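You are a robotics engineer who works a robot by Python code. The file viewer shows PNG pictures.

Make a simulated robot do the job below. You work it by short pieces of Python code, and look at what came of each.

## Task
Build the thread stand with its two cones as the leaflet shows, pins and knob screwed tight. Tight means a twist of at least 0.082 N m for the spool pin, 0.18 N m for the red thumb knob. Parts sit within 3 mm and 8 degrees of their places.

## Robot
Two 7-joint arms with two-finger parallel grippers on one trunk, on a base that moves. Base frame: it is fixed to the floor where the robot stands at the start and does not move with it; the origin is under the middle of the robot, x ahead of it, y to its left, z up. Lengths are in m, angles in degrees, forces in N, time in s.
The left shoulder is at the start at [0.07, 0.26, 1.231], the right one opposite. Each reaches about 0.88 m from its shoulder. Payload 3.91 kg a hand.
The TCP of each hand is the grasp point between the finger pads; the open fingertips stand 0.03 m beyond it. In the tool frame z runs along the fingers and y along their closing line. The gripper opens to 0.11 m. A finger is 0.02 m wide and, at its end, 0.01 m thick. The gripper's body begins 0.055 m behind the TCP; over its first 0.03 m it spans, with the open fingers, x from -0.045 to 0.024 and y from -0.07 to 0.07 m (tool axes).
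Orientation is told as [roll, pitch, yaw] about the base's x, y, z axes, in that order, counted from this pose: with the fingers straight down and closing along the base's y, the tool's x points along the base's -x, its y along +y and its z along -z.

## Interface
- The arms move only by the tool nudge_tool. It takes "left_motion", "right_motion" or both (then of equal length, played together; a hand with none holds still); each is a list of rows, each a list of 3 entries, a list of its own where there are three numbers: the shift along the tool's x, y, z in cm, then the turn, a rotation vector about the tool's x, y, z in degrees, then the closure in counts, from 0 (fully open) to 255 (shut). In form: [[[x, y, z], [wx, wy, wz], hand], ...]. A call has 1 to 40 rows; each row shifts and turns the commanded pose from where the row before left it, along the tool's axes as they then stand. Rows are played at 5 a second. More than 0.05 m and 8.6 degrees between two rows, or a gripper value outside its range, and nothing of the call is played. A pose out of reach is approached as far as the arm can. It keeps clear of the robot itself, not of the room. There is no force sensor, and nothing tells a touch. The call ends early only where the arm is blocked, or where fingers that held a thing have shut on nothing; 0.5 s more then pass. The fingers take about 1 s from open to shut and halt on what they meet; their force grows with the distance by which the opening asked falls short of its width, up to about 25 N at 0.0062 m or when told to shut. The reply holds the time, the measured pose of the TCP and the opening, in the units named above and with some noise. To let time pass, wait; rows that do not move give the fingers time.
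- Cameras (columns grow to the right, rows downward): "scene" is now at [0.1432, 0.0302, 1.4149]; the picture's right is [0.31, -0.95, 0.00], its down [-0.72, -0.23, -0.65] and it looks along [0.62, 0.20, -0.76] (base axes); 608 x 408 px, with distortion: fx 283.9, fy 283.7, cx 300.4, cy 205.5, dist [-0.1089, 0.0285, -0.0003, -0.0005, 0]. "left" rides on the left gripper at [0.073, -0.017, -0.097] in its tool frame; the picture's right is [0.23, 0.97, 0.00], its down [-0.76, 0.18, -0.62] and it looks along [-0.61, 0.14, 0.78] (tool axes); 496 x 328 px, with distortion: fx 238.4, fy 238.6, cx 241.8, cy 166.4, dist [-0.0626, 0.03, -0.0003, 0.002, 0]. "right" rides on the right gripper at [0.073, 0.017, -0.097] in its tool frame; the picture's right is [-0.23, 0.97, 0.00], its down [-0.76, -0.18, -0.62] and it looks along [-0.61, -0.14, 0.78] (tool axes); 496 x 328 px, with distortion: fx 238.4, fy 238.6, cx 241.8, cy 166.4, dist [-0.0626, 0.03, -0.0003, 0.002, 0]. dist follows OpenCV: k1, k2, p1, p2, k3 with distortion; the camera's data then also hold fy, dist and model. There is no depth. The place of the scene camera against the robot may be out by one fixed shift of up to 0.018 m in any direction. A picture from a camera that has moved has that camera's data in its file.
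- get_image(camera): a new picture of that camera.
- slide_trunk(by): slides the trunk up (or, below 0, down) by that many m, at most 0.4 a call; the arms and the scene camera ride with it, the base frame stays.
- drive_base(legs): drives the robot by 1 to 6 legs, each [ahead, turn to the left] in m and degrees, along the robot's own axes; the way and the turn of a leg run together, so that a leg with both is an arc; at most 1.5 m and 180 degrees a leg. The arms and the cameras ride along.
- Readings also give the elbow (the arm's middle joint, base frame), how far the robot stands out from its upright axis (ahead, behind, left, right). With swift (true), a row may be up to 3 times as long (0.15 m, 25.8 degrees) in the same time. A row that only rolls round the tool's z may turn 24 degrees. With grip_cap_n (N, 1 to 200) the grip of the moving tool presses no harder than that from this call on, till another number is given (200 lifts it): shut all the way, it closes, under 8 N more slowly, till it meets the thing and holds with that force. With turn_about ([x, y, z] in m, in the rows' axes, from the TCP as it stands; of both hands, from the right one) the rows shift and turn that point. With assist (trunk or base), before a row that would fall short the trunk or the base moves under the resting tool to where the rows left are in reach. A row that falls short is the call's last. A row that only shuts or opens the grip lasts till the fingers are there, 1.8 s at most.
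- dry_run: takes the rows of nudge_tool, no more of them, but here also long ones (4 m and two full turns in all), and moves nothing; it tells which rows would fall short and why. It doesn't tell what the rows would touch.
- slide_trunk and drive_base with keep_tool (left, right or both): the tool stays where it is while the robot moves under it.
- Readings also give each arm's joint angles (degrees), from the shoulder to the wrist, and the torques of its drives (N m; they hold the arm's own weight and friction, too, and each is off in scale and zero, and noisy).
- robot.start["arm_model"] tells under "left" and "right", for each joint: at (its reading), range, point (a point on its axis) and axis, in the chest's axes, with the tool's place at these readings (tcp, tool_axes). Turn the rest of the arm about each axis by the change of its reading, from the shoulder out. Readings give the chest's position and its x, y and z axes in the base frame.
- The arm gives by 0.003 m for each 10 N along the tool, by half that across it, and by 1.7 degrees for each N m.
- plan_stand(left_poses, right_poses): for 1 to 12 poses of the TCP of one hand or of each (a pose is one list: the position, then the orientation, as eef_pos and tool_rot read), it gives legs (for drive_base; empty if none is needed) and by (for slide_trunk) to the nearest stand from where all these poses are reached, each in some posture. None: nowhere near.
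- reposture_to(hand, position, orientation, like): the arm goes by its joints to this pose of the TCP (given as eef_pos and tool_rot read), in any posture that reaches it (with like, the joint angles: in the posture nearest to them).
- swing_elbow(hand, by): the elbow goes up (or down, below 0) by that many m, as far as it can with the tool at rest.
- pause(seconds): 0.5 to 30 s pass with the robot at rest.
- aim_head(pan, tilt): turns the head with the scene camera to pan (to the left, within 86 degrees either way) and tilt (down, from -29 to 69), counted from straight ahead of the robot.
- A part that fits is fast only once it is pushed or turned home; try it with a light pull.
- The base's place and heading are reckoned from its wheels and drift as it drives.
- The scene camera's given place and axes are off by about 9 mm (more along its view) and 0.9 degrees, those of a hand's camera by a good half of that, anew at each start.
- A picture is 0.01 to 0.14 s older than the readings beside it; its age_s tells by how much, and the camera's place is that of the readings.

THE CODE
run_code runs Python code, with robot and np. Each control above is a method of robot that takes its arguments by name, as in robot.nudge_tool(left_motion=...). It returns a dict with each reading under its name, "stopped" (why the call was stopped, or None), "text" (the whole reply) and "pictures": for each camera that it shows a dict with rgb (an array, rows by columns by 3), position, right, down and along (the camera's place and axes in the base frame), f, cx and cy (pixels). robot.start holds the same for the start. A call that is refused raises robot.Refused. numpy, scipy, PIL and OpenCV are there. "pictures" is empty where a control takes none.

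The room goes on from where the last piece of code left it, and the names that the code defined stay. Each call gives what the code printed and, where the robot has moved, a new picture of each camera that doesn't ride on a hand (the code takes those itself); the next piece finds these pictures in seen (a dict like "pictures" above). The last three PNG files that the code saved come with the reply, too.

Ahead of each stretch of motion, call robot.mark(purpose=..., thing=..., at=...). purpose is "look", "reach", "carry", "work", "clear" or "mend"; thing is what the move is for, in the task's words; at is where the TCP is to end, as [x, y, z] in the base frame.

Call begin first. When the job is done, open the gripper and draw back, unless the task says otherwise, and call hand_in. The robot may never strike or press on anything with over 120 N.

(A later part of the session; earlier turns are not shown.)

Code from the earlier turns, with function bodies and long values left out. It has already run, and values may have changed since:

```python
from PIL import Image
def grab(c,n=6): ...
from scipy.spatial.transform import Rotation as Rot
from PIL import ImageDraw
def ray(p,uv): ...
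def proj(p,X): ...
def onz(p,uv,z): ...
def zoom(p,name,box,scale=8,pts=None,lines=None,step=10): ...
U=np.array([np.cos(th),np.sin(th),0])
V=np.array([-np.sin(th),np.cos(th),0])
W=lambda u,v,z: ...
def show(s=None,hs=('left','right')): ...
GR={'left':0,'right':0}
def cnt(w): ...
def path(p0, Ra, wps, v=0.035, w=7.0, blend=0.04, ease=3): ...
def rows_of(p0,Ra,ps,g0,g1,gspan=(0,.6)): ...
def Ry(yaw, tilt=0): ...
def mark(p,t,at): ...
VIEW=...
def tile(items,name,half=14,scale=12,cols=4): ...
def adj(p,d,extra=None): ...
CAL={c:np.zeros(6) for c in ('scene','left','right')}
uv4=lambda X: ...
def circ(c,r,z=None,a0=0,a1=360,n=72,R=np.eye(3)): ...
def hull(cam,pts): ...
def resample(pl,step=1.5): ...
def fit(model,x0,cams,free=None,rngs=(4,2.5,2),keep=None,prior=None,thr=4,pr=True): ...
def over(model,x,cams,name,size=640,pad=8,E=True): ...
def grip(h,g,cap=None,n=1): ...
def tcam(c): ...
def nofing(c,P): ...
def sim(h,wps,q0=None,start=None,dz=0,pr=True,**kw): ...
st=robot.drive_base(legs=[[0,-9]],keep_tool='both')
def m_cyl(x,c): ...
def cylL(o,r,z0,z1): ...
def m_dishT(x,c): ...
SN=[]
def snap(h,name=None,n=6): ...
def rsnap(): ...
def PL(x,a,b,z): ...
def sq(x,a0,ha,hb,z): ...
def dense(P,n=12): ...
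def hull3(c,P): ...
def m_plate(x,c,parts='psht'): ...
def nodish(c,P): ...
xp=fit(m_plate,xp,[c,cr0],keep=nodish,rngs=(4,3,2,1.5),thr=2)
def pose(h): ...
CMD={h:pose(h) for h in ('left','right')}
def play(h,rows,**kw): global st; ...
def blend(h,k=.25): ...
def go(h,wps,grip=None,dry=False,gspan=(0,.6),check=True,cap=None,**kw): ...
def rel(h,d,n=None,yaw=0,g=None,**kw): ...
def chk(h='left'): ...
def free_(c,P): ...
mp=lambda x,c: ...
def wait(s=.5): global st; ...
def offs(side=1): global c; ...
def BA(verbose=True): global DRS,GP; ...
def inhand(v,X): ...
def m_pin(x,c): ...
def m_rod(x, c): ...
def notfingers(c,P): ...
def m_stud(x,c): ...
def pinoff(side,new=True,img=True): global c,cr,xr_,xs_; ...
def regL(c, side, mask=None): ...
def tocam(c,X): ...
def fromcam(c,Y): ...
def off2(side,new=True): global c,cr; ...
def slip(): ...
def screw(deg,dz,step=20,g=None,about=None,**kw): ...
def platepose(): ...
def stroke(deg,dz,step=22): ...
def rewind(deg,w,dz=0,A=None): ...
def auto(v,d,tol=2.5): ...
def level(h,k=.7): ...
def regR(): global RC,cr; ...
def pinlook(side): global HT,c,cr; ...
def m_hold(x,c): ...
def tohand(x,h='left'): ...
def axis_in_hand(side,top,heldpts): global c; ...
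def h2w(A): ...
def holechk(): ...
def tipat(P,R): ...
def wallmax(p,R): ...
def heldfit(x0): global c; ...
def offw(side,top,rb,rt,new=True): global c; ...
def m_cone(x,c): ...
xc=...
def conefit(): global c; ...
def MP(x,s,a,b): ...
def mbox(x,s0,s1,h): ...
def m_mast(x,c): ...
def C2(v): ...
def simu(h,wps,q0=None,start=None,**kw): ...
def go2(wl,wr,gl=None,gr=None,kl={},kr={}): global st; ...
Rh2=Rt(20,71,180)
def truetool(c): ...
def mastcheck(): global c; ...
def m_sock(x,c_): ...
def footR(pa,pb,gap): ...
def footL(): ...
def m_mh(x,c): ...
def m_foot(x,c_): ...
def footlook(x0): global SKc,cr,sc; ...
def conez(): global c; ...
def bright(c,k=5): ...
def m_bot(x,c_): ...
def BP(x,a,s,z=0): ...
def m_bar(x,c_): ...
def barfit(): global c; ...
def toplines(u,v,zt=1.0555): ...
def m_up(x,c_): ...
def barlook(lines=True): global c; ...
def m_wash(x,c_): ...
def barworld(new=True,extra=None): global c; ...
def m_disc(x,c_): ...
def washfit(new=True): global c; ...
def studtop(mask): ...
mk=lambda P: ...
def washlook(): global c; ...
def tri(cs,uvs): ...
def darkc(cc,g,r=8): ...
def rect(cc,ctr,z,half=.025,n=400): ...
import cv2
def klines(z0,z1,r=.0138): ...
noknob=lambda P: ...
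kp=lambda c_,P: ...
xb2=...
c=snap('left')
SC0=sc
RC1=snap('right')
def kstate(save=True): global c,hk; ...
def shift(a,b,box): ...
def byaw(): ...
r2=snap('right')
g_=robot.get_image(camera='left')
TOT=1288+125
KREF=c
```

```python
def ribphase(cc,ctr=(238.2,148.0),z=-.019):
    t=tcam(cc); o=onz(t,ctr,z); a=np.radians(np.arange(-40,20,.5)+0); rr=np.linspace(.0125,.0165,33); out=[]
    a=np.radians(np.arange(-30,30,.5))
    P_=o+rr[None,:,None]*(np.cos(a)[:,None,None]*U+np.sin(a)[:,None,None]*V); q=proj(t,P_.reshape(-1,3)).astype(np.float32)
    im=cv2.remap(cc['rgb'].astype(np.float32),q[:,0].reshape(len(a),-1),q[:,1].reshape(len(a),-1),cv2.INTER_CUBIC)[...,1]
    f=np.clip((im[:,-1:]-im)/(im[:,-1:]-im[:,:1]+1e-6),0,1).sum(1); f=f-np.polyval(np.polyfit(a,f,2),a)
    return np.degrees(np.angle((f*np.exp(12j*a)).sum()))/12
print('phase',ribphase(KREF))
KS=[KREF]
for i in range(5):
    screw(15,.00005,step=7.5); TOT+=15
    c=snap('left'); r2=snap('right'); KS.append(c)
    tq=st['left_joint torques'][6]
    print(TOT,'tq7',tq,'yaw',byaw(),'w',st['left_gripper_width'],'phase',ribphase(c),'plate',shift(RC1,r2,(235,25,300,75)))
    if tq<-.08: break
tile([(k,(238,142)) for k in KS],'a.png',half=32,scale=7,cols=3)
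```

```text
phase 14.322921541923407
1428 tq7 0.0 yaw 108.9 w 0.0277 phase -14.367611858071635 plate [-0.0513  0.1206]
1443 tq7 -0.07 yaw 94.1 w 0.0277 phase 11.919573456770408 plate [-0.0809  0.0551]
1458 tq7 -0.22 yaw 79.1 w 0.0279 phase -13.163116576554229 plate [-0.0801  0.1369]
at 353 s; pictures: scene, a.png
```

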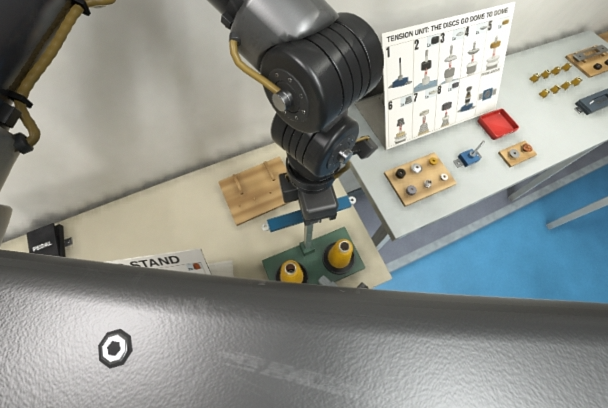

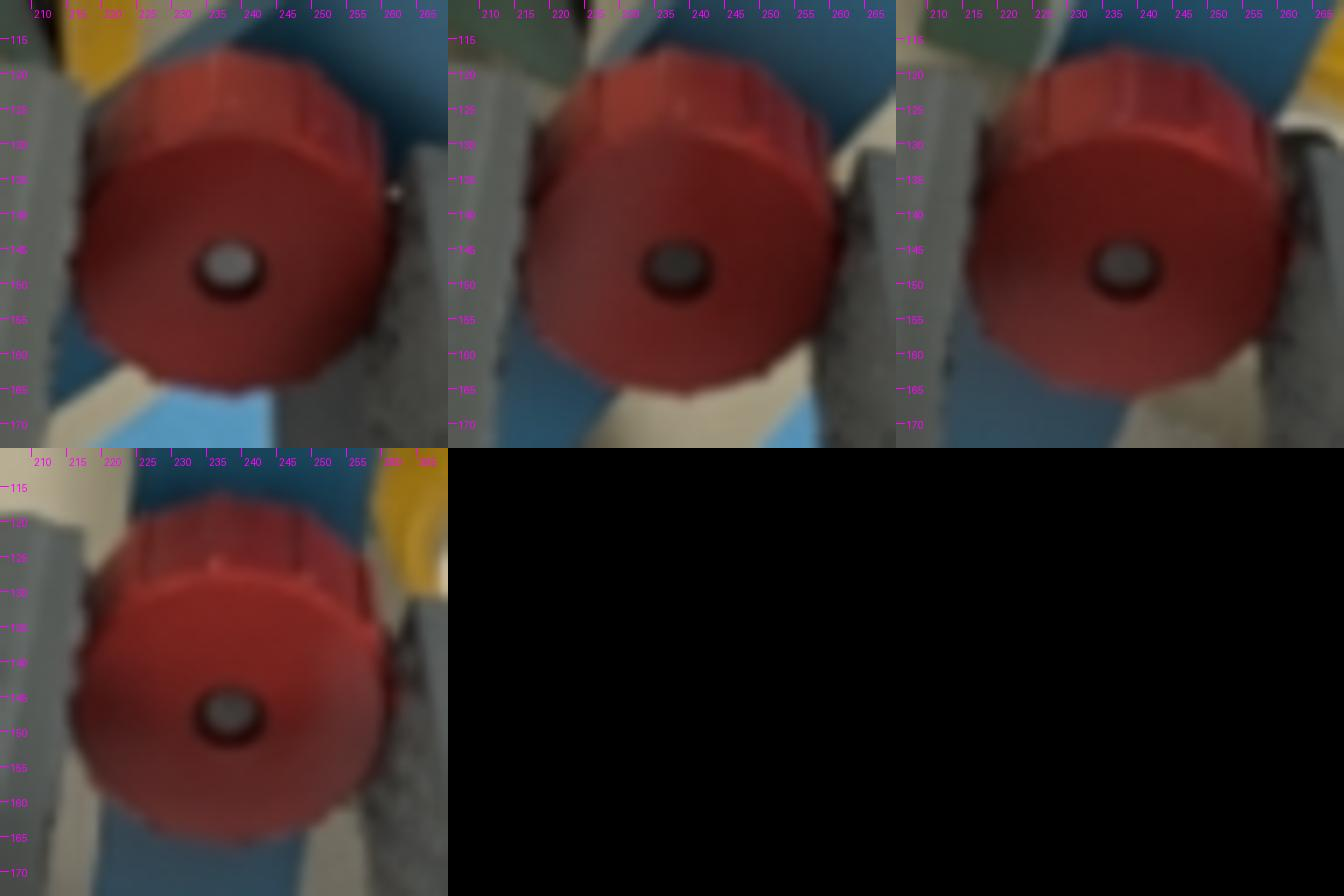

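```python
tqs=[st['left_joint torques'][6]]
for i in range(5): wait(); tqs.append(st['left_joint torques'][6])
print(tqs,'load',.083-np.mean(tqs)); chk()
R_=pose('left')[1]; print('twist vs cmd',Rot.from_matrix(CMD['left'][1].T@R_).as_rotvec(degrees=True))
```

```text
[-0.22, -0.1, -0.2, -0.09, -0.13, 0.05] load 0.198
tcp [ 0.6453 -0.0261  1.0787] [-0.07  0.09 79.  ] -cmd [ 0.7 -0.4 -1.8] w 0.0279 tq [16.32, 2.83, 4.99, 0.81, -0.38, 0.03, 0.05] q7 -33.2 t 355.5
twist vs cmd [ 0.0529  0.0705 -0.0773]
at 355 s; pictures: scene
```

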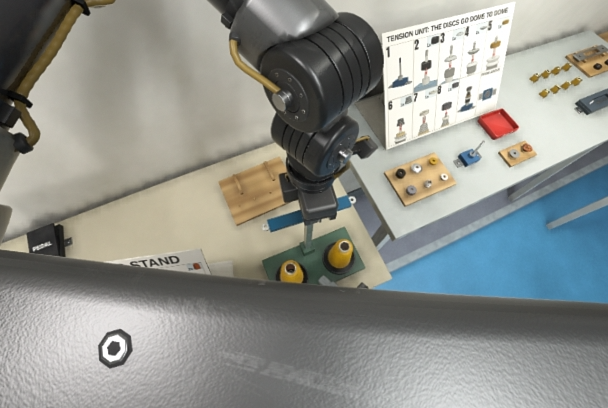

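```python
screw(15,.00005,step=5); TOT+=15
tqs=[st['left_joint torques'][6]]
for i in range(4): wait(); tqs.append(st['left_joint torques'][6])
print(tqs,'load',.083-np.mean(tqs)); chk()
R_=pose('left')[1]; print('twist vs cmd',Rot.from_matrix(CMD['left'][1].T@R_).as_rotvec(degrees=True))
kstate(False); r2=snap('right'); KS.append(c); print('plate',shift(RC1,r2,(235,25,300,75)))
tile([(k,(238,142)) for k in KS[-3:]],'a.png',half=32,scale=8,cols=3)
Image.fromarray(c['rgb']).resize((992,656),Image.BICUBIC).save('b.png')
```

```text
[-0.43, -0.33, -0.35, -0.27, -0.16] load 0.39099999999999996
tcp [ 0.6459 -0.0255  1.0783] [-0.09  0.25 64.21] -cmd [ 1.3  0.2 -2.2] w 0.0278 tq [16.2, 2.57, 5.1, 0.93, -0.34, 0.07, -0.16] q7 -48.2 t 358.4
twist vs cmd [ 0.071   0.2396 -0.2918]
{'u': 0.6453, 'v': -0.0249, 'z': 1.0469, 'yaw': -0.0096} n 190 med 0.09
bar-tcp mm [ -0.6389   0.5626 -31.4046]
hole [238.0004 148.9659] [238.2797 146.9175]
plate [-0.1172  0.0548]
at 358 s; pictures: scene, a.png, b.png
```

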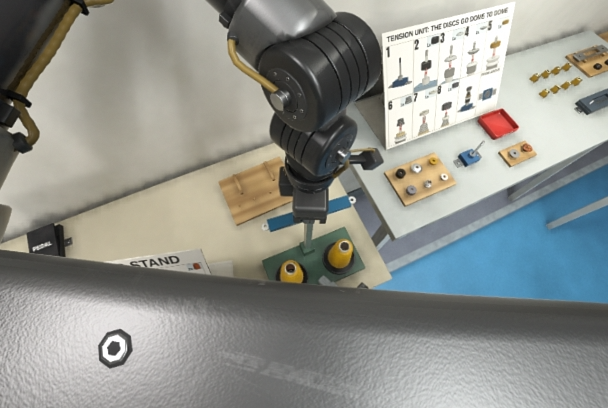

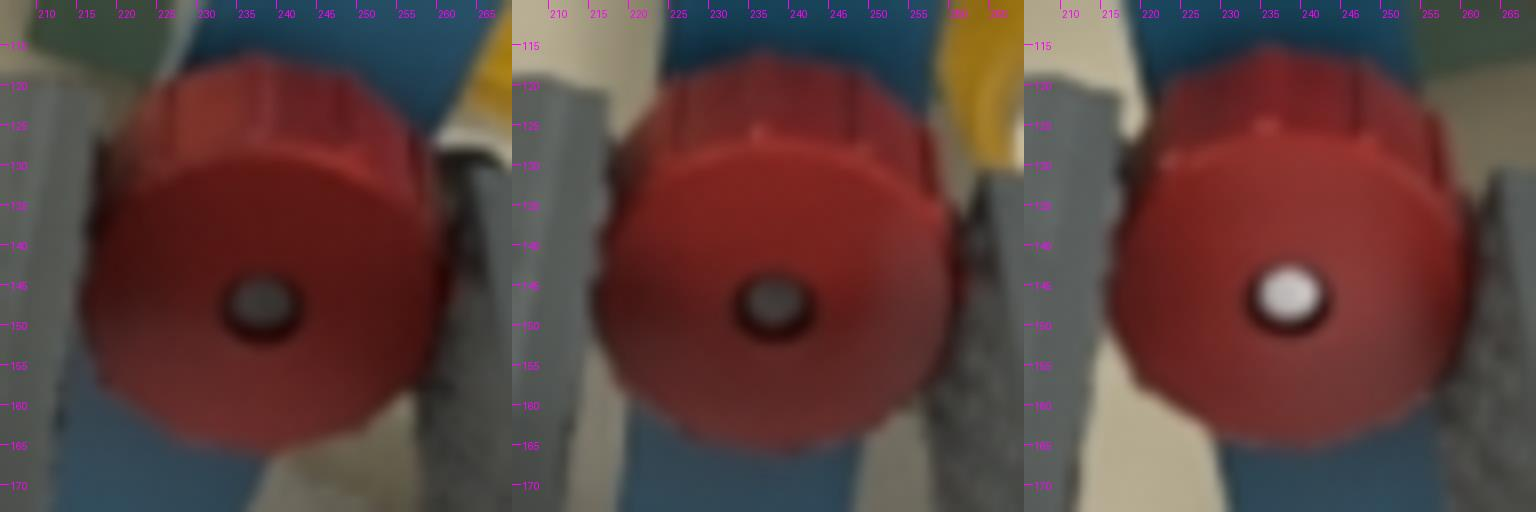

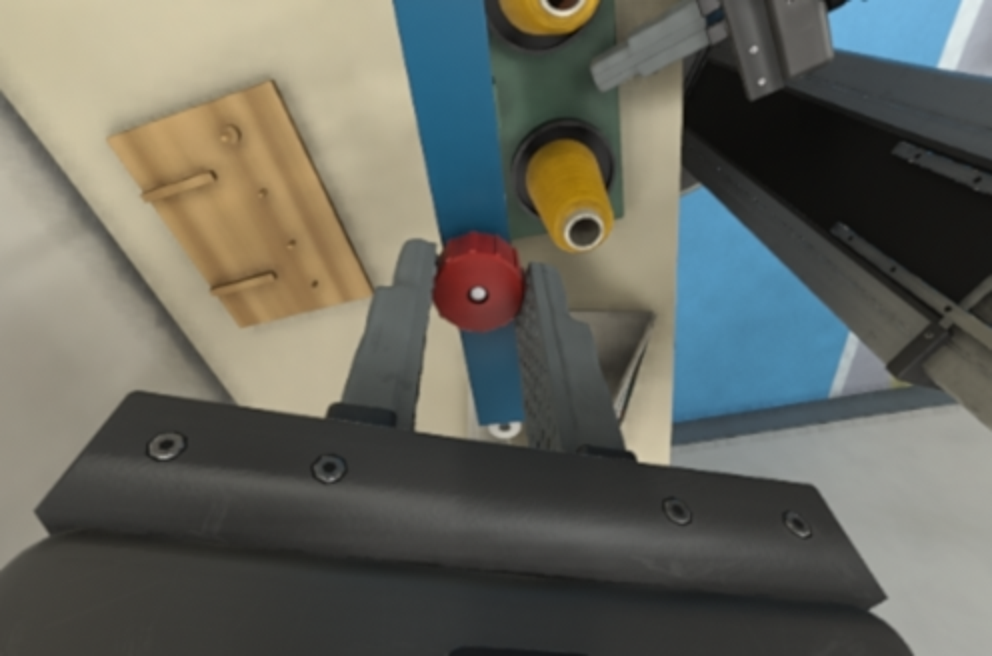

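```python
screw(-5.2,0,step=2); chk(); kstate(False); r2=snap('right')
tile([(RC1,(263,30)),(r2,(263,30))],'a.png',half=36,scale=9,cols=2)
```

```text
tcp [ 0.6455 -0.0252  1.0777] [-0.27  0.07 69.06] -cmd [ 0.9  0.5 -2.8] w 0.0278 tq [17.12, 1.94, 5.33, 0.6, -0.12, 0.04, 0.11] q7 -42.9 t 359.3
{'u': 0.6453, 'v': -0.0252, 'z': 1.0458, 'yaw': -0.0012} n 189 med 0.1
bar-tcp mm [ -0.2204   0.0181 -31.8887]
hole [237.7188 149.4921] [238.2797 146.9175]
at 359 s; pictures: scene, a.png
```

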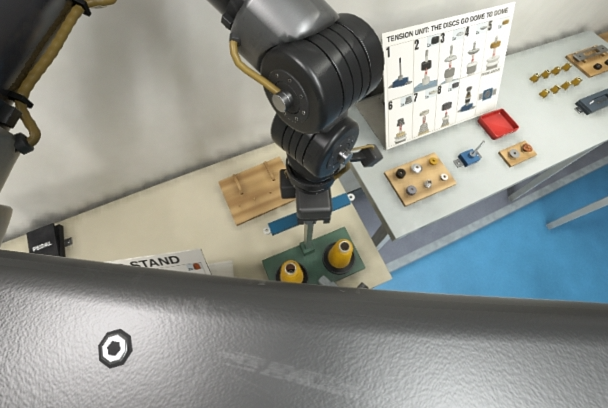

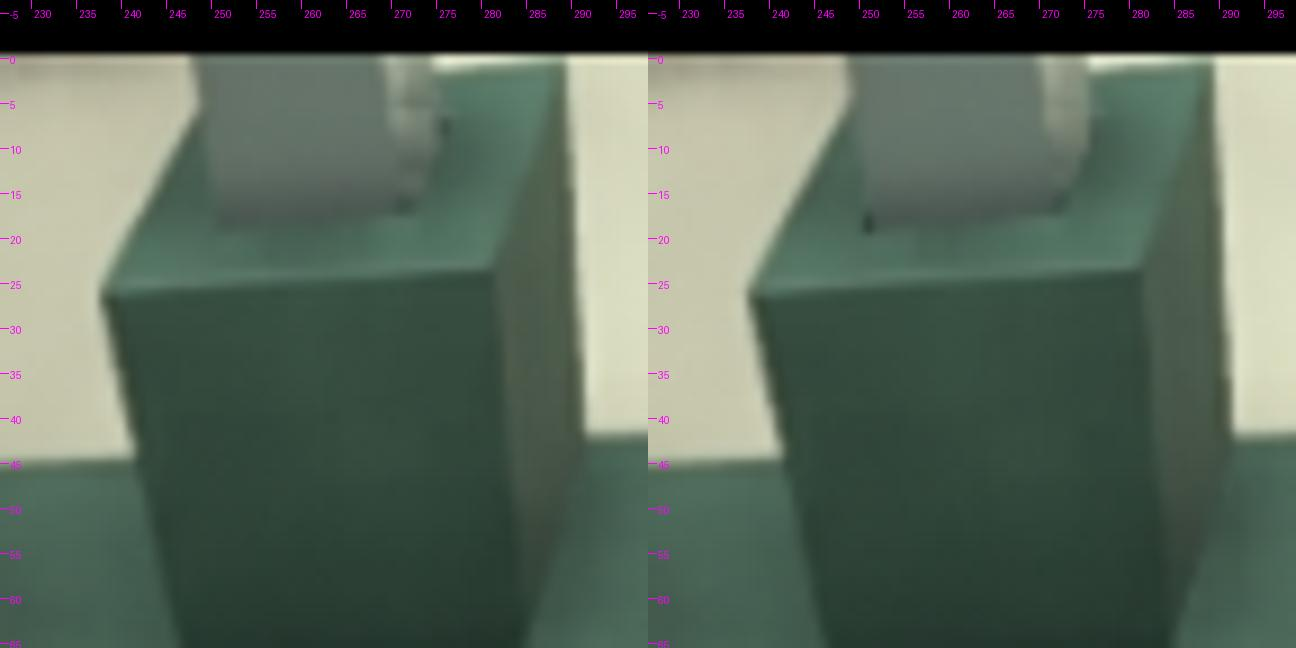

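```python
L69=c
for i,p in enumerate(SN[-36:]):
    if p['h']=='left': print(len(SN)-36+i,round(p['st']['left_tool_rot'][2]-18),round(p['st']['left_eef_pos'][2],3),end=' | ')
studs=[PL(xp,xp['tu'],s*xp['tv'],0) for s in (-1,1)]; print([uv4(a) for a in studs])
def ln():
    out=[]
    for o in studs:
        o=o*[1,1,0]; out+=[circ(o,.041,.806),circ(o,.012,.909),circ(o,.0279,.808)]
    return out
zoom(L69,'a.png',(240,0,330,140),7,lines=ln())
zoom(r2,'b.png',(80,0,496,210),3.5,lines=ln())
```

```text
159 89 1.095 | 160 89 1.085 | 161 89 1.082 | 162 89 1.074 | 163 89 1.101 | 164 89 1.101 | 165 -195 0.848 | 166 -195 0.823 | 167 -195 0.823 | 168 -86 1.128 | 169 -86 1.095 | 171 -86 1.091 | 172 -86 1.091 | 173 -86 1.086 | 174 -86 1.085 | 175 -48 1.084 | 177 -80 1.083 | 178 -48 1.081 | 179 -48 1.082 | 180 16 1.08 | 182 -52 1.08 | 183 -111 1.079 | 184 124 1.078 | 185 109 1.078 | 187 94 1.078 | 189 79 1.078 | 191 64 1.078 | 193 69 1.078 | [array([ 0.589 , -0.0902,  0.    ]), array([0.5911, 0.039 , 0.    ])]
at 359 s; pictures: a.png, b.png
```

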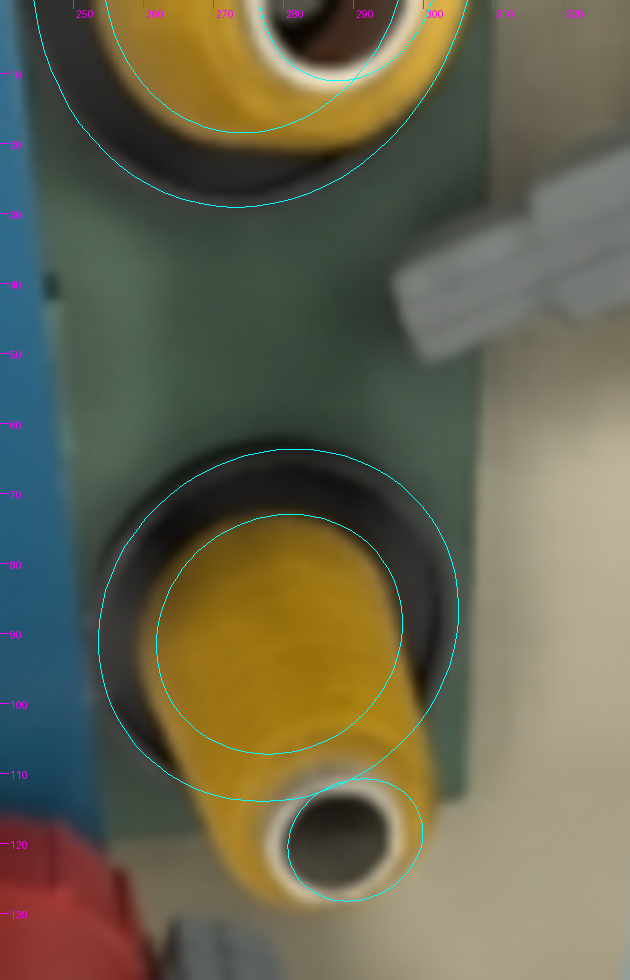

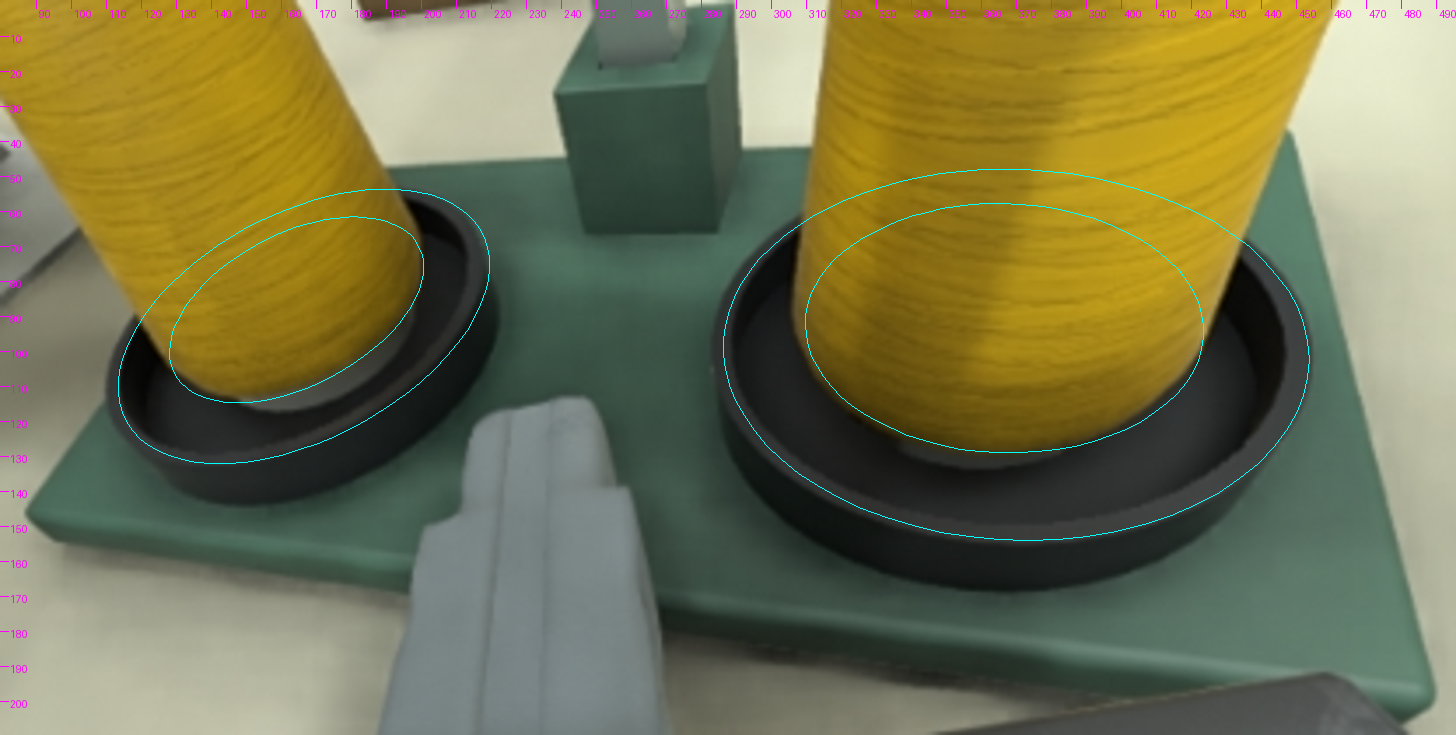

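```python
def m_dish2(x,c_):
    o=W(x['u'],x['v'],0); return [hull(c_,[circ(o,x['r'],x['z']),circ(o,x['r'],.7922)])]
def outside(c_,P,pl,m=1.5): 
    pl=pl.astype(np.float32); return np.array([cv2.pointPolygonTest(pl,(float(a),float(b)),True)<-m for a,b in P])
def vis(c_,P):
    ok=np.ones(len(P),bool)
    if len(P)==0: return ok
    if c_['h']!='scene': ok&=nofing(c_,P)
    if c_['h']=='left':
        for yw in (-.0012,-.0095): ok&=outside(c_,P,m_bar(dict(xb2,yaw=yw,L=.09),c_)[0],3)
        ok&=noknob(P)
    if c_['h']=='scene': ok&=P[:,1]<279+(P[:,0]-255)*.09
    return ok
sc=adj(grab('scene',12),CAL['scene']); sc['h']='scene'
RES={}
for side,o in (('R',studs[0]),('L',studs[1])):
    u0,v0=uv4(o)[:2]; print(side)
    for i in list(range(140,len(SN)))+['sc']:
        if i!='sc' and (SN[i]['h']=='left' and SN[i]['st']['left_eef_pos'][2]<1.0 or SN[i]['h']=='right' and i<192): continue
        cc=sc if i=='sc' else adj(SN[i],CAL[SN[i]['h']])
        x0=dict(xc,u=u0,v=v0,z1=.909); pl=m_cone(x0,cc)[0]; P_=resample(pl)[0]
        ins=(P_[:,0]>2)&(P_[:,0]<493)&(P_[:,1]>2)&(P_[:,1]<325)
        fr=(ins&vis(cc,P_)).mean()
        if fr<(.75 if cc['h']=='left' else .2): continue
        xo=fit(m_cone,x0,[cc],free=['u','v'],keep=vis,pr=False,rngs=(4,3,2,1.5))
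        xd=fit(m_dish2,dict(u=u0,v=v0,r=.041,z=.806),[cc],free=['u','v'],keep=lambda c_,P:vis(c_,P)&outside(c_,P,m_cone(xo,c_)[0],3),pr=False,rngs=(2.5,2,1.5),thr=2)
        nd=sum(len(e) for e in fit.E[0]); dv_=uv4(o-cc['position']); ang=np.degrees(np.arctan2(dv_[1],dv_[0]))
        RES[side,i]=(cc,xo,xd)
        print(i,cc['h'],'view dir %.0f dist %.3f'%(ang,np.hypot(*dv_[:2])),'cone %.1f %.1f'%((xo['u']-u0)*1e3,(xo['v']-v0)*1e3),'dish %.1f %.1f n%d'%((xd['u']-u0)*1e3,(xd['v']-v0)*1e3,nd),'diff %.1f %.1f'%((xo['u']-xd['u'])*1e3,(xo['v']-xd['v'])*1e3))
```

```text
R
168 left view dir -103 dist 0.145 cone 0.2 -0.3 dish 0.7 0.2 n73 diff -0.5 -0.5
169 left view dir -104 dist 0.145 cone 0.7 -0.4 dish -1.0 -0.3 n78 diff 1.7 -0.1
171 left view dir -104 dist 0.144 cone 1.7 -1.1 dish 0.2 -1.1 n79 diff 1.5 0.0
172 left view dir -104 dist 0.144 cone 1.7 -1.1 dish 0.0 -1.1 n79 diff 1.6 -0.0
173 left view dir -103 dist 0.146 cone 0.9 -0.6 dish -0.7 -0.7 n78 diff 1.6 0.2
174 left view dir -103 dist 0.144 cone -0.1 -0.7 dish -1.6 -0.7 n78 diff 1.5 0.0
175 left view dir -86 dist 0.113 cone -0.1 0.5 dish 1.3 1.2 n90 diff -1.5 -0.7
177 left view dir -100 dist 0.140 cone 0.5 -0.4 dish 1.3 0.1 n82 diff -0.8 -0.5
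178 left view dir -85 dist 0.113 cone 0.1 0.0 dish 0.9 0.8 n90 diff -0.8 -0.8
179 left view dir -85 dist 0.112 cone 0.2 0.0 dish 1.4 0.8 n91 diff -1.1 -0.7
182 left view dir -87 dist 0.117 cone 1.4 0.1 dish 0.2 0.1 n88 diff 1.1 -0.1
sc scene view dir -53 dist 0.196 cone 2.0 0.5 dish 1.8 1.7 n49 diff 0.2 -1.2
L
180 left view dir 80 dist 0.102 cone 2.6 1.2 dish -0.5 1.8 n93 diff 3.0 -0.6
191 left view dir 104 dist 0.146 cone 2.5 -0.4 dish 1.9 0.7 n75 diff 0.6 -1.0
192 right view dir 45 dist 0.160 cone 2.4 1.2 dish 1.1 2.6 n144 diff 1.3 -1.4
193 left view dir 107 dist 0.149 cone 3.4 -0.7 dish 1.2 0.3 n52 diff 2.2 -1.0
194 right view dir 45 dist 0.160 cone 1.9 0.5 dish 1.1 2.6 n143 diff 0.8 -2.1
sc scene view dir -13 dist 0.122 cone 4.0 -0.4 dish -1.5 3.1 n20 diff 5.5 -3.5
at 359 s; pictures: none, as the robot has not moved
```

```python
cr=RES['L',194][0]
xoR=dict(xc,u=.5895,v=-.0895,z1=.909)
xoR=fit(m_cone,xoR,[cr],free=['u','v'],keep=vis,rngs=(4,3,2,1.5)); xoL=RES['L',194][1]
kcone=lambda c_,P:vis(c_,P)&outside(c_,P,m_cone(xoR,c_)[0],3)&outside(c_,P,m_cone(xoL,c_)[0],3) if len(P) else np.zeros(0,bool)
dR=fit(m_dish2,dict(u=.589,v=-.089,r=.042,z=.806),[cr],keep=kcone,rngs=(4,3,2,1.5),thr=2)
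dL=fit(m_dish2,dict(u=.591,v=.041,r=.042,z=.806),[cr],keep=kcone,rngs=(4,3,2,1.5),thr=2)
def kplate(c_,P):
    if len(P)==0: return np.zeros(0,bool)
    ok=kcone(c_,P)&outside(c_,P,m_dish2(dR,c_)[0],3)&outside(c_,P,m_dish2(dL,c_)[0],3)
    return ok
pR=fit(lambda x,c_:m_plate(x,c_,'ps'),xp,[cr],free=['u','v','yaw','z'],keep=kplate,rngs=(4,3,2,1.5),thr=2)
print('studs by right cam',[uv4(PL(pR,pR['tu'],s*pR['tv'],0)) for s in (-1,1)])
for side,i in [('L',180),('L',191),('L',193),('L','sc'),('R',169),('R',175),('R',178),('R',182),('R','sc')]:
    cc,xo,_=RES[side,i]; s=1 if side=='L' else -1
    pp=fit(lambda x,c_:m_plate(x,c_,'p'),xp,[cc],free=['u','v','yaw'],keep=kplate,rngs=(3,2,1.5),thr=3,pr=False)
    st_=uv4(PL(pp,pp['tu'],s*pp['tv'],0))
    xd=fit(m_dish2,dict(dR,u=st_[0],v=st_[1]),[cc],free=['u','v','r'],keep=kcone,pr=False,rngs=(2,1.5,1.5),thr=2)
    print(side,i,'stud',st_[:2],'cone-stud %.1f %.1f'%((xo['u']-st_[0])*1e3,(xo['v']-st_[1])*1e3),'dish-stud %.1f %.1f r %.4f'%((xd['u']-st_[0])*1e3,(xd['v']-st_[1])*1e3,xd['r']))
    RES[side,i]=(cc,xo,xd)
    if i==180: over(lambda x,c_:m_cone(xo,c_)+m_dish2(xd,c_)+m_plate(pp,c_,'p'),None,[cc],'a.png',size=1100)
over(lambda x,c_:m_dish2(dL,c_)+[np.clip(m_cone(xoL,c_)[0],[60,0],[500,300])],None,[cr],'b.png',size=1000)
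```

```text
{'u': 0.5893, 'v': -0.0878} n 202 med 0.4
{'u': 0.5914, 'v': -0.0897, 'r': 0.0429, 'z': 0.8044} n 219 med 0.1
{'u': 0.593, 'v': 0.0432, 'r': 0.0426, 'z': 0.8045} n 149 med 0.1
{'u': 0.6019, 'v': -0.0252, 'yaw': -0.0013, 'z': 0.7935} n 416 med 0.2
studs by right cam [array([ 0.5893, -0.0896,  0.    ]), array([0.591 , 0.0395, 0.    ])]
L 180 stud [0.592 0.042] cone-stud 1.7 -1.8 dish-stud -1.3 -2.1 r 0.0403
L 191 stud [0.5916 0.0403] cone-stud 2.0 -1.7 dish-stud 0.2 -2.0 r 0.0398
L 193 stud [0.5925 0.0395] cone-stud 2.0 -1.2 dish-stud -0.2 -1.5 r 0.0397
L sc stud [0.5937 0.0388] cone-stud 1.4 -0.2 dish-stud -0.5 1.5 r 0.0393
R 169 stud [ 0.5894 -0.0916] cone-stud 0.3 1.0 dish-stud 0.2 2.4 r 0.0397
R 175 stud [ 0.5889 -0.0905] cone-stud -0.0 0.8 dish-stud -0.2 2.4 r 0.0399
R 178 stud [ 0.5891 -0.091 ] cone-stud -0.0 0.8 dish-stud -0.5 2.4 r 0.0400
R 182 stud [ 0.5905 -0.0909] cone-stud -0.1 0.8 dish-stud -0.1 2.3 r 0.0397
R sc stud [ 0.5912 -0.0903] cone-stud -0.2 0.6 dish-stud -0.3 1.8 r 0.0409
at 359 s; pictures: a.png, b.png
```

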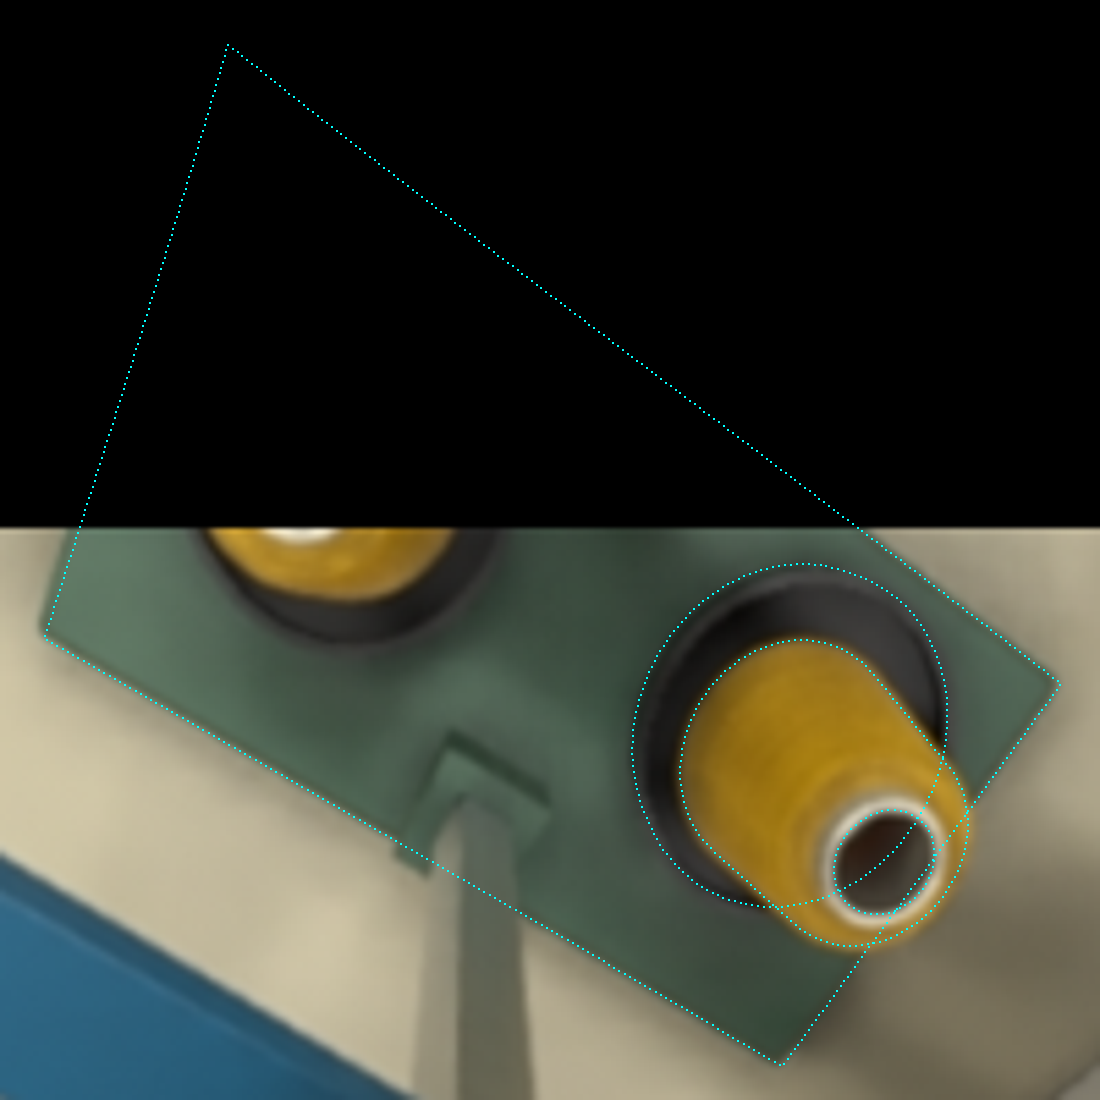

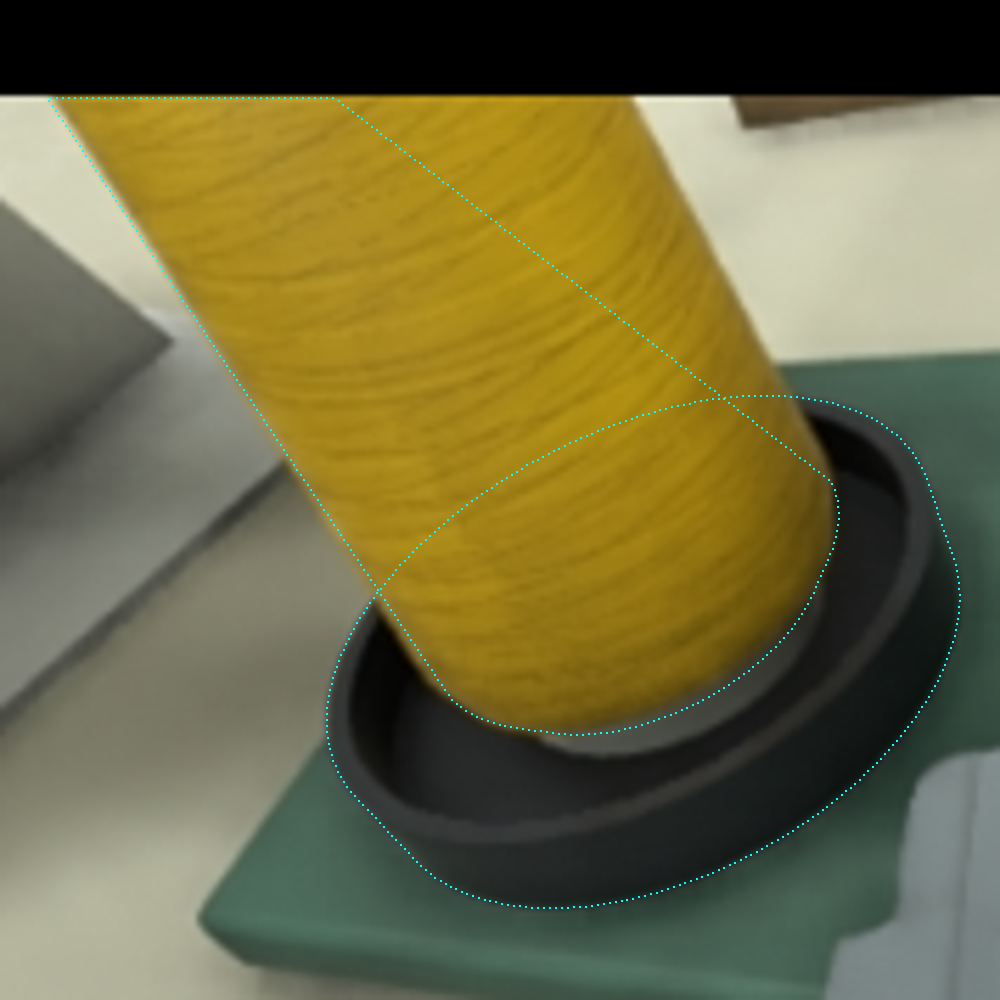

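```python
cr=snap('right',n=12)
def m_cone2(x,c_):
    o=W(x['u'],x['v'],0); t=W(x['u']+x['du'],x['v']+x['dv'],0)
    return [hull(c_,[circ(o,x['rb'],x['zb']),circ(t,x['rb']-.0037,x['zb']+.044)])]
def m_rim(x,c_):
    o=W(x['u'],x['v'],0); return [hull(c_,[circ(o,x['r'],x['z']),circ(o,x['r'],x['z']-x['h'])]),proj(c_,circ(o,x['ri'],x['z']))]
cp_=uv4(cr['position']); print('cam',cp_)
out=[]
for nm,d0,x0 in (('R',dR,xoR),('L',dL,xoL)):
    d_=fit(m_rim,dict(d0,r=.042,ri=.0395,h=.012,z=.806,u=d0['u']-.002,v=d0['v']-(.002 if nm=='L' else 0)),[cr],free=['u','v','z','h','ri'],keep=kcone,rngs=(3,2,1.5),thr=1.5)
    def kside(c_,P):
        if len(P)==0: return np.zeros(0,bool)
        ok=vis(c_,P); b=np.array([np.arctan2(*uv4(ray(c_,p)[1])[1::-1]) for p in P]); b0=np.arctan2(x0['v']-cp_[1],x0['u']-cp_[0])
        return ok&(np.abs(b-b0)*np.hypot(x0['v']-cp_[1],x0['u']-cp_[0])>.0225)
    c2=fit(m_cone2,dict(u=x0['u'],v=x0['v'],du=0,dv=0,rb=.028,zb=.808),[cr],free=['v','dv','rb'],keep=kside,rngs=(3,2,1.5))
    bd=np.arctan2(d_['v']-cp_[1],d_['u']-cp_[0]); bc=np.arctan2(c2['v']-cp_[1],c2['u']-cp_[0]); D=np.hypot(d_['v']-cp_[1],d_['u']-cp_[0])
    print(nm,'bearing',np.degrees(bd),'cone-dish across the view mm',(bc-bd)*D*1e3)
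    out+=m_rim(d_,cr)+m_cone2(c2,cr)
im=Image.fromarray(cr['rgb']).crop((80,0,470,180)).resize((390*4,180*4),Image.BICUBIC); dd=ImageDraw.Draw(im)
for pl in out:
    for a,b in resample(pl,2)[0]: dd.point(((a-80+.5)*4,(b+.5)*4),fill=(0,255,255))
im.save('a.png')
sc=adj(grab('scene',16),CAL['scene']); sc['h']='scene'; zoom(sc,'b.png',(272,250,308,286),24)
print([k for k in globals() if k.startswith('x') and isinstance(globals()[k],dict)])
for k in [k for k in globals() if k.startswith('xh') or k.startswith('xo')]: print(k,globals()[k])
```

```text
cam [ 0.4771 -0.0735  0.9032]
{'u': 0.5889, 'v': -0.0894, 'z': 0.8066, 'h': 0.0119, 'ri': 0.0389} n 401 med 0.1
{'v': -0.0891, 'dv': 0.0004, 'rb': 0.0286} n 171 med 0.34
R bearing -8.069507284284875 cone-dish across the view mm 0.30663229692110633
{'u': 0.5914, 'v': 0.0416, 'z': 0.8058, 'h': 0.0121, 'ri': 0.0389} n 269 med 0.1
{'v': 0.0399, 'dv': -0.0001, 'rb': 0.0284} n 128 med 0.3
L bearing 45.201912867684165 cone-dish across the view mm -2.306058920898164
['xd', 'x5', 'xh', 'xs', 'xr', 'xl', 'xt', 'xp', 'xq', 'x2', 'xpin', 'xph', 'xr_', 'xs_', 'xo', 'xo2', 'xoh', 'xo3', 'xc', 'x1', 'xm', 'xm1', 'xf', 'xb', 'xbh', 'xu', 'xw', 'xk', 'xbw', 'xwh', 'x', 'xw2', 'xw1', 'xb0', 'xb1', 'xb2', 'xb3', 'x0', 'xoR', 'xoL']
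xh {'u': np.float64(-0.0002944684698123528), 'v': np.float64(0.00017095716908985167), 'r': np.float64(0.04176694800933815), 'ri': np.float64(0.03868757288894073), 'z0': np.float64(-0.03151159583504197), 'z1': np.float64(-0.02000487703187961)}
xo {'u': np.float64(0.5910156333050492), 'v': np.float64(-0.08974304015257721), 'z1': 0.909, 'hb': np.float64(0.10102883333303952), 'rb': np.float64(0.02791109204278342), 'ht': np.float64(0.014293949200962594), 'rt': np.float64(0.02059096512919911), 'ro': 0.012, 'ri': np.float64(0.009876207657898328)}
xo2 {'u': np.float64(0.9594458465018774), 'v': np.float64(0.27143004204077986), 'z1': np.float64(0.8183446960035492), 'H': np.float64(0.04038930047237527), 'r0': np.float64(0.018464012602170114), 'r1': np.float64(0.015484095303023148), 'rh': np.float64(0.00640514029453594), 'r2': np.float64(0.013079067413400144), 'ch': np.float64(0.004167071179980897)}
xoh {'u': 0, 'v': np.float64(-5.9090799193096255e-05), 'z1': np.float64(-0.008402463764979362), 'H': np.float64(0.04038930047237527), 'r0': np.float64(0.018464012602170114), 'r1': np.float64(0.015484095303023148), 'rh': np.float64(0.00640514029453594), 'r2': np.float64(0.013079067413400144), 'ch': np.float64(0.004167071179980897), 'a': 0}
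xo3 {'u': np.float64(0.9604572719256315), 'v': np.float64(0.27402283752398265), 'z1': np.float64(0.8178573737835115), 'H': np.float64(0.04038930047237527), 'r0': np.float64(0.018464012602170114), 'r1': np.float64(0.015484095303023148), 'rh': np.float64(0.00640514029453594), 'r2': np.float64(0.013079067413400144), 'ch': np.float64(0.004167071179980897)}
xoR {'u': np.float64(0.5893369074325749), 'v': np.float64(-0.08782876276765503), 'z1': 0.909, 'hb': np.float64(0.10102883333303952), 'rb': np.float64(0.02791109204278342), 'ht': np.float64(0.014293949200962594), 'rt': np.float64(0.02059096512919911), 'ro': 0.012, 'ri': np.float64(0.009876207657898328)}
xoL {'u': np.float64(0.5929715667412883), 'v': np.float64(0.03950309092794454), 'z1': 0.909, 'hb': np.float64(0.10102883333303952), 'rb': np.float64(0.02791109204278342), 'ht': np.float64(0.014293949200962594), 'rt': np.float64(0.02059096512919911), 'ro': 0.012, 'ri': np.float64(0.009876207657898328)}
at 359 s; pictures: a.png, b.png
```

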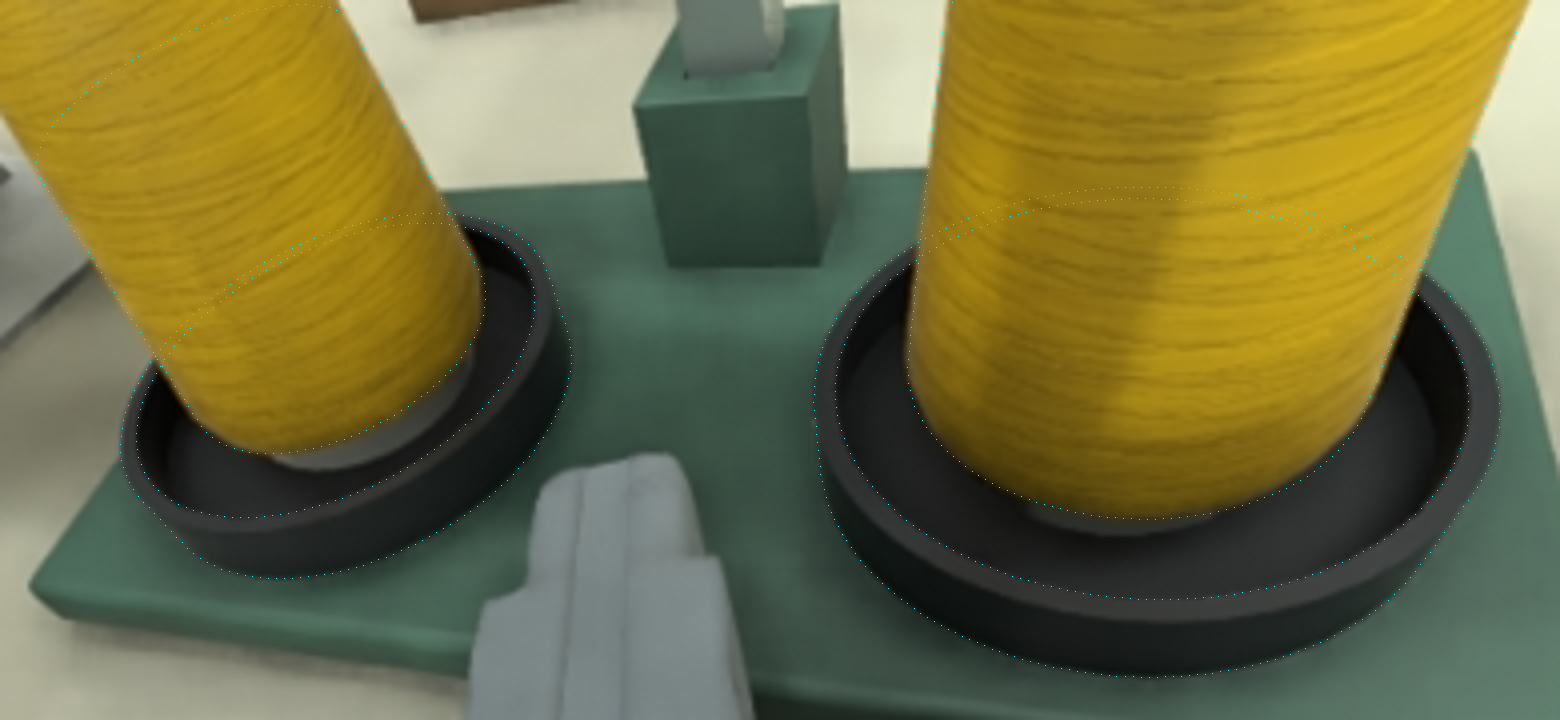

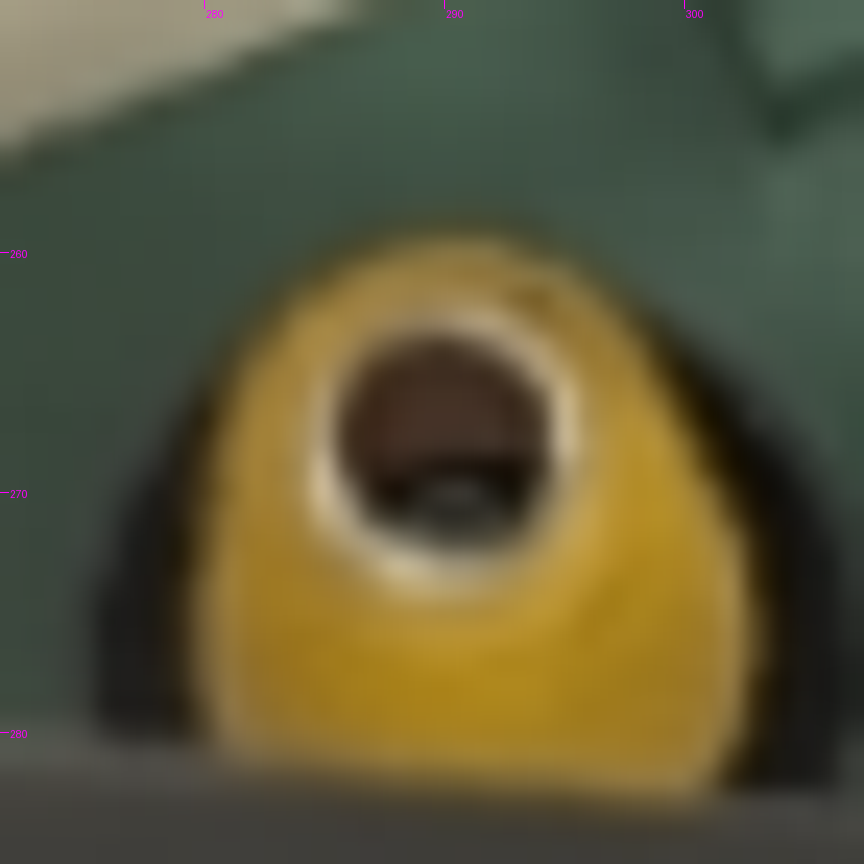

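```python
WL=[(W(.645,-.0255,1.125),Ry(69)),(W(.74,-.01,1.16),Ry(69))]
WR=[(W(.525,-.038,.838),Rh2),(W(.445,-.085,.875),Rh2)]
sim('left',WL); sim('right',WR); go('left',WL,dry=True); go('right',WR,dry=True)
```

```text
left 8 rows; q [ 112.   10. -109.  124.  -66.   10.  -60.] err 0.000 elbow [0.87 0.17 1.52] leaflet 0.25 
    min [ 102.   -5. -112.  124.  -66.   -4.  -60.] max [ 112.   10. -108.  129.  -65.   10.  -42.]
right 7 rows; q [   1.   45. -105.  109.   52.    4. -166.] err 0.000 elbow [ 0.17 -0.36  1.09] leaflet 0.40 
    min [   1.   30. -105.   92.   47.   -1. -166.] max [   5.   45. -101.  109.   52.    4. -159.]
DRY 8 every row is in reach
DRY 7 every row is in reach
at 359 s; pictures: scene
```

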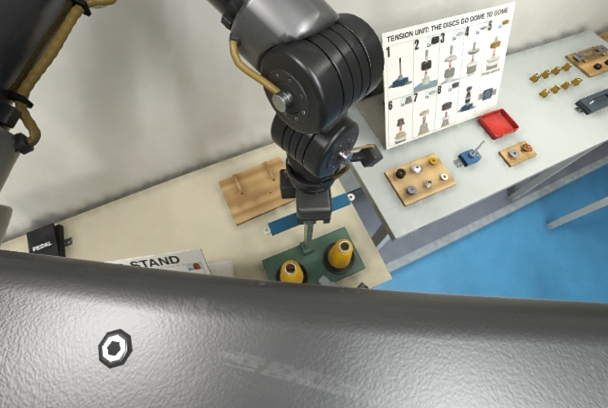

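```python
g0=cnt(.045)
rl=[[[0,0,0],[0,0,0],g0]]+rows_of(*CMD['left'],path(*CMD['left'],WL,blend=.02),g0,0,(.1,.9))
rr=[[[0,0,0],[0,0,0],GR['right']]]+rows_of(*CMD['right'],path(*CMD['right'],WR,v=.028,blend=.012),GR['right'],0,(.55,1))
mark('clear','thread stand',WL[-1][0])
grip('left',g0); assert st['left_gripper_width']>.04
rl,rr=rl[1:],rr[1:]; n=max(len(rl),len(rr)); rl+=[[[0,0,0],[0,0,0],0]]*(n-len(rl)); rr+=[[[0,0,0],[0,0,0],0]]*(n-len(rr))
r=robot.dry_run(left_motion=rl,right_motion=rr); assert 'every row is in reach' in r['text'],r['text']
st=robot.nudge_tool(left_motion=rl,right_motion=rr); show()
for h in ('left','right'): CMD[h]=pose(h); GR[h]=0
c=snap('left'); r2=snap('right'); sc=adj(grab('scene',12),CAL['scene']); sc['h']='scene'
Image.fromarray(np.hstack([c['rgb'],r2['rgb']])).resize((1984,656),Image.BICUBIC).save('a.png')
zoom(sc,'b.png',(250,175,385,290),8)
print('bar shift vs before the knob',shift(SC0,sc,(258,217,285,240)),'plate',shift(SC0,sc,(322,225,370,275)))
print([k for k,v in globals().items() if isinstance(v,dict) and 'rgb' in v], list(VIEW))
```

```text
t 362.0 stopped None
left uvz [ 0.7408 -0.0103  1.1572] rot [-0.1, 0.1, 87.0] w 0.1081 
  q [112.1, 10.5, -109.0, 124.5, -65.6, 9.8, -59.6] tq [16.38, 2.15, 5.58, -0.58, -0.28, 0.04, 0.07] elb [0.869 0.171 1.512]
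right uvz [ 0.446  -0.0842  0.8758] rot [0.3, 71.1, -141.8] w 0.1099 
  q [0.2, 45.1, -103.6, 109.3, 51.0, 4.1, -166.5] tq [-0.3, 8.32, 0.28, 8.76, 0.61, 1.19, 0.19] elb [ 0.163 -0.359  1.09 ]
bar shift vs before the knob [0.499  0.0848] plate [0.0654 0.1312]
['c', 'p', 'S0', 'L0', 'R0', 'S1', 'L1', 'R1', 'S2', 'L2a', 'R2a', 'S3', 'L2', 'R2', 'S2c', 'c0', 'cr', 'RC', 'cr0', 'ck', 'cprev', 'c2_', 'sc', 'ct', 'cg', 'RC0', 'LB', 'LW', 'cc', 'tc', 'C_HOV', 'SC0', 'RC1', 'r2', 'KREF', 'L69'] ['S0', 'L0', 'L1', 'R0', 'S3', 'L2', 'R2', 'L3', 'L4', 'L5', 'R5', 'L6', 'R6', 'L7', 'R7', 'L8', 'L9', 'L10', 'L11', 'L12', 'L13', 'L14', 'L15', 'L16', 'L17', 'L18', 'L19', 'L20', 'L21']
at 362 s; pictures: scene, a.png, b.png
```

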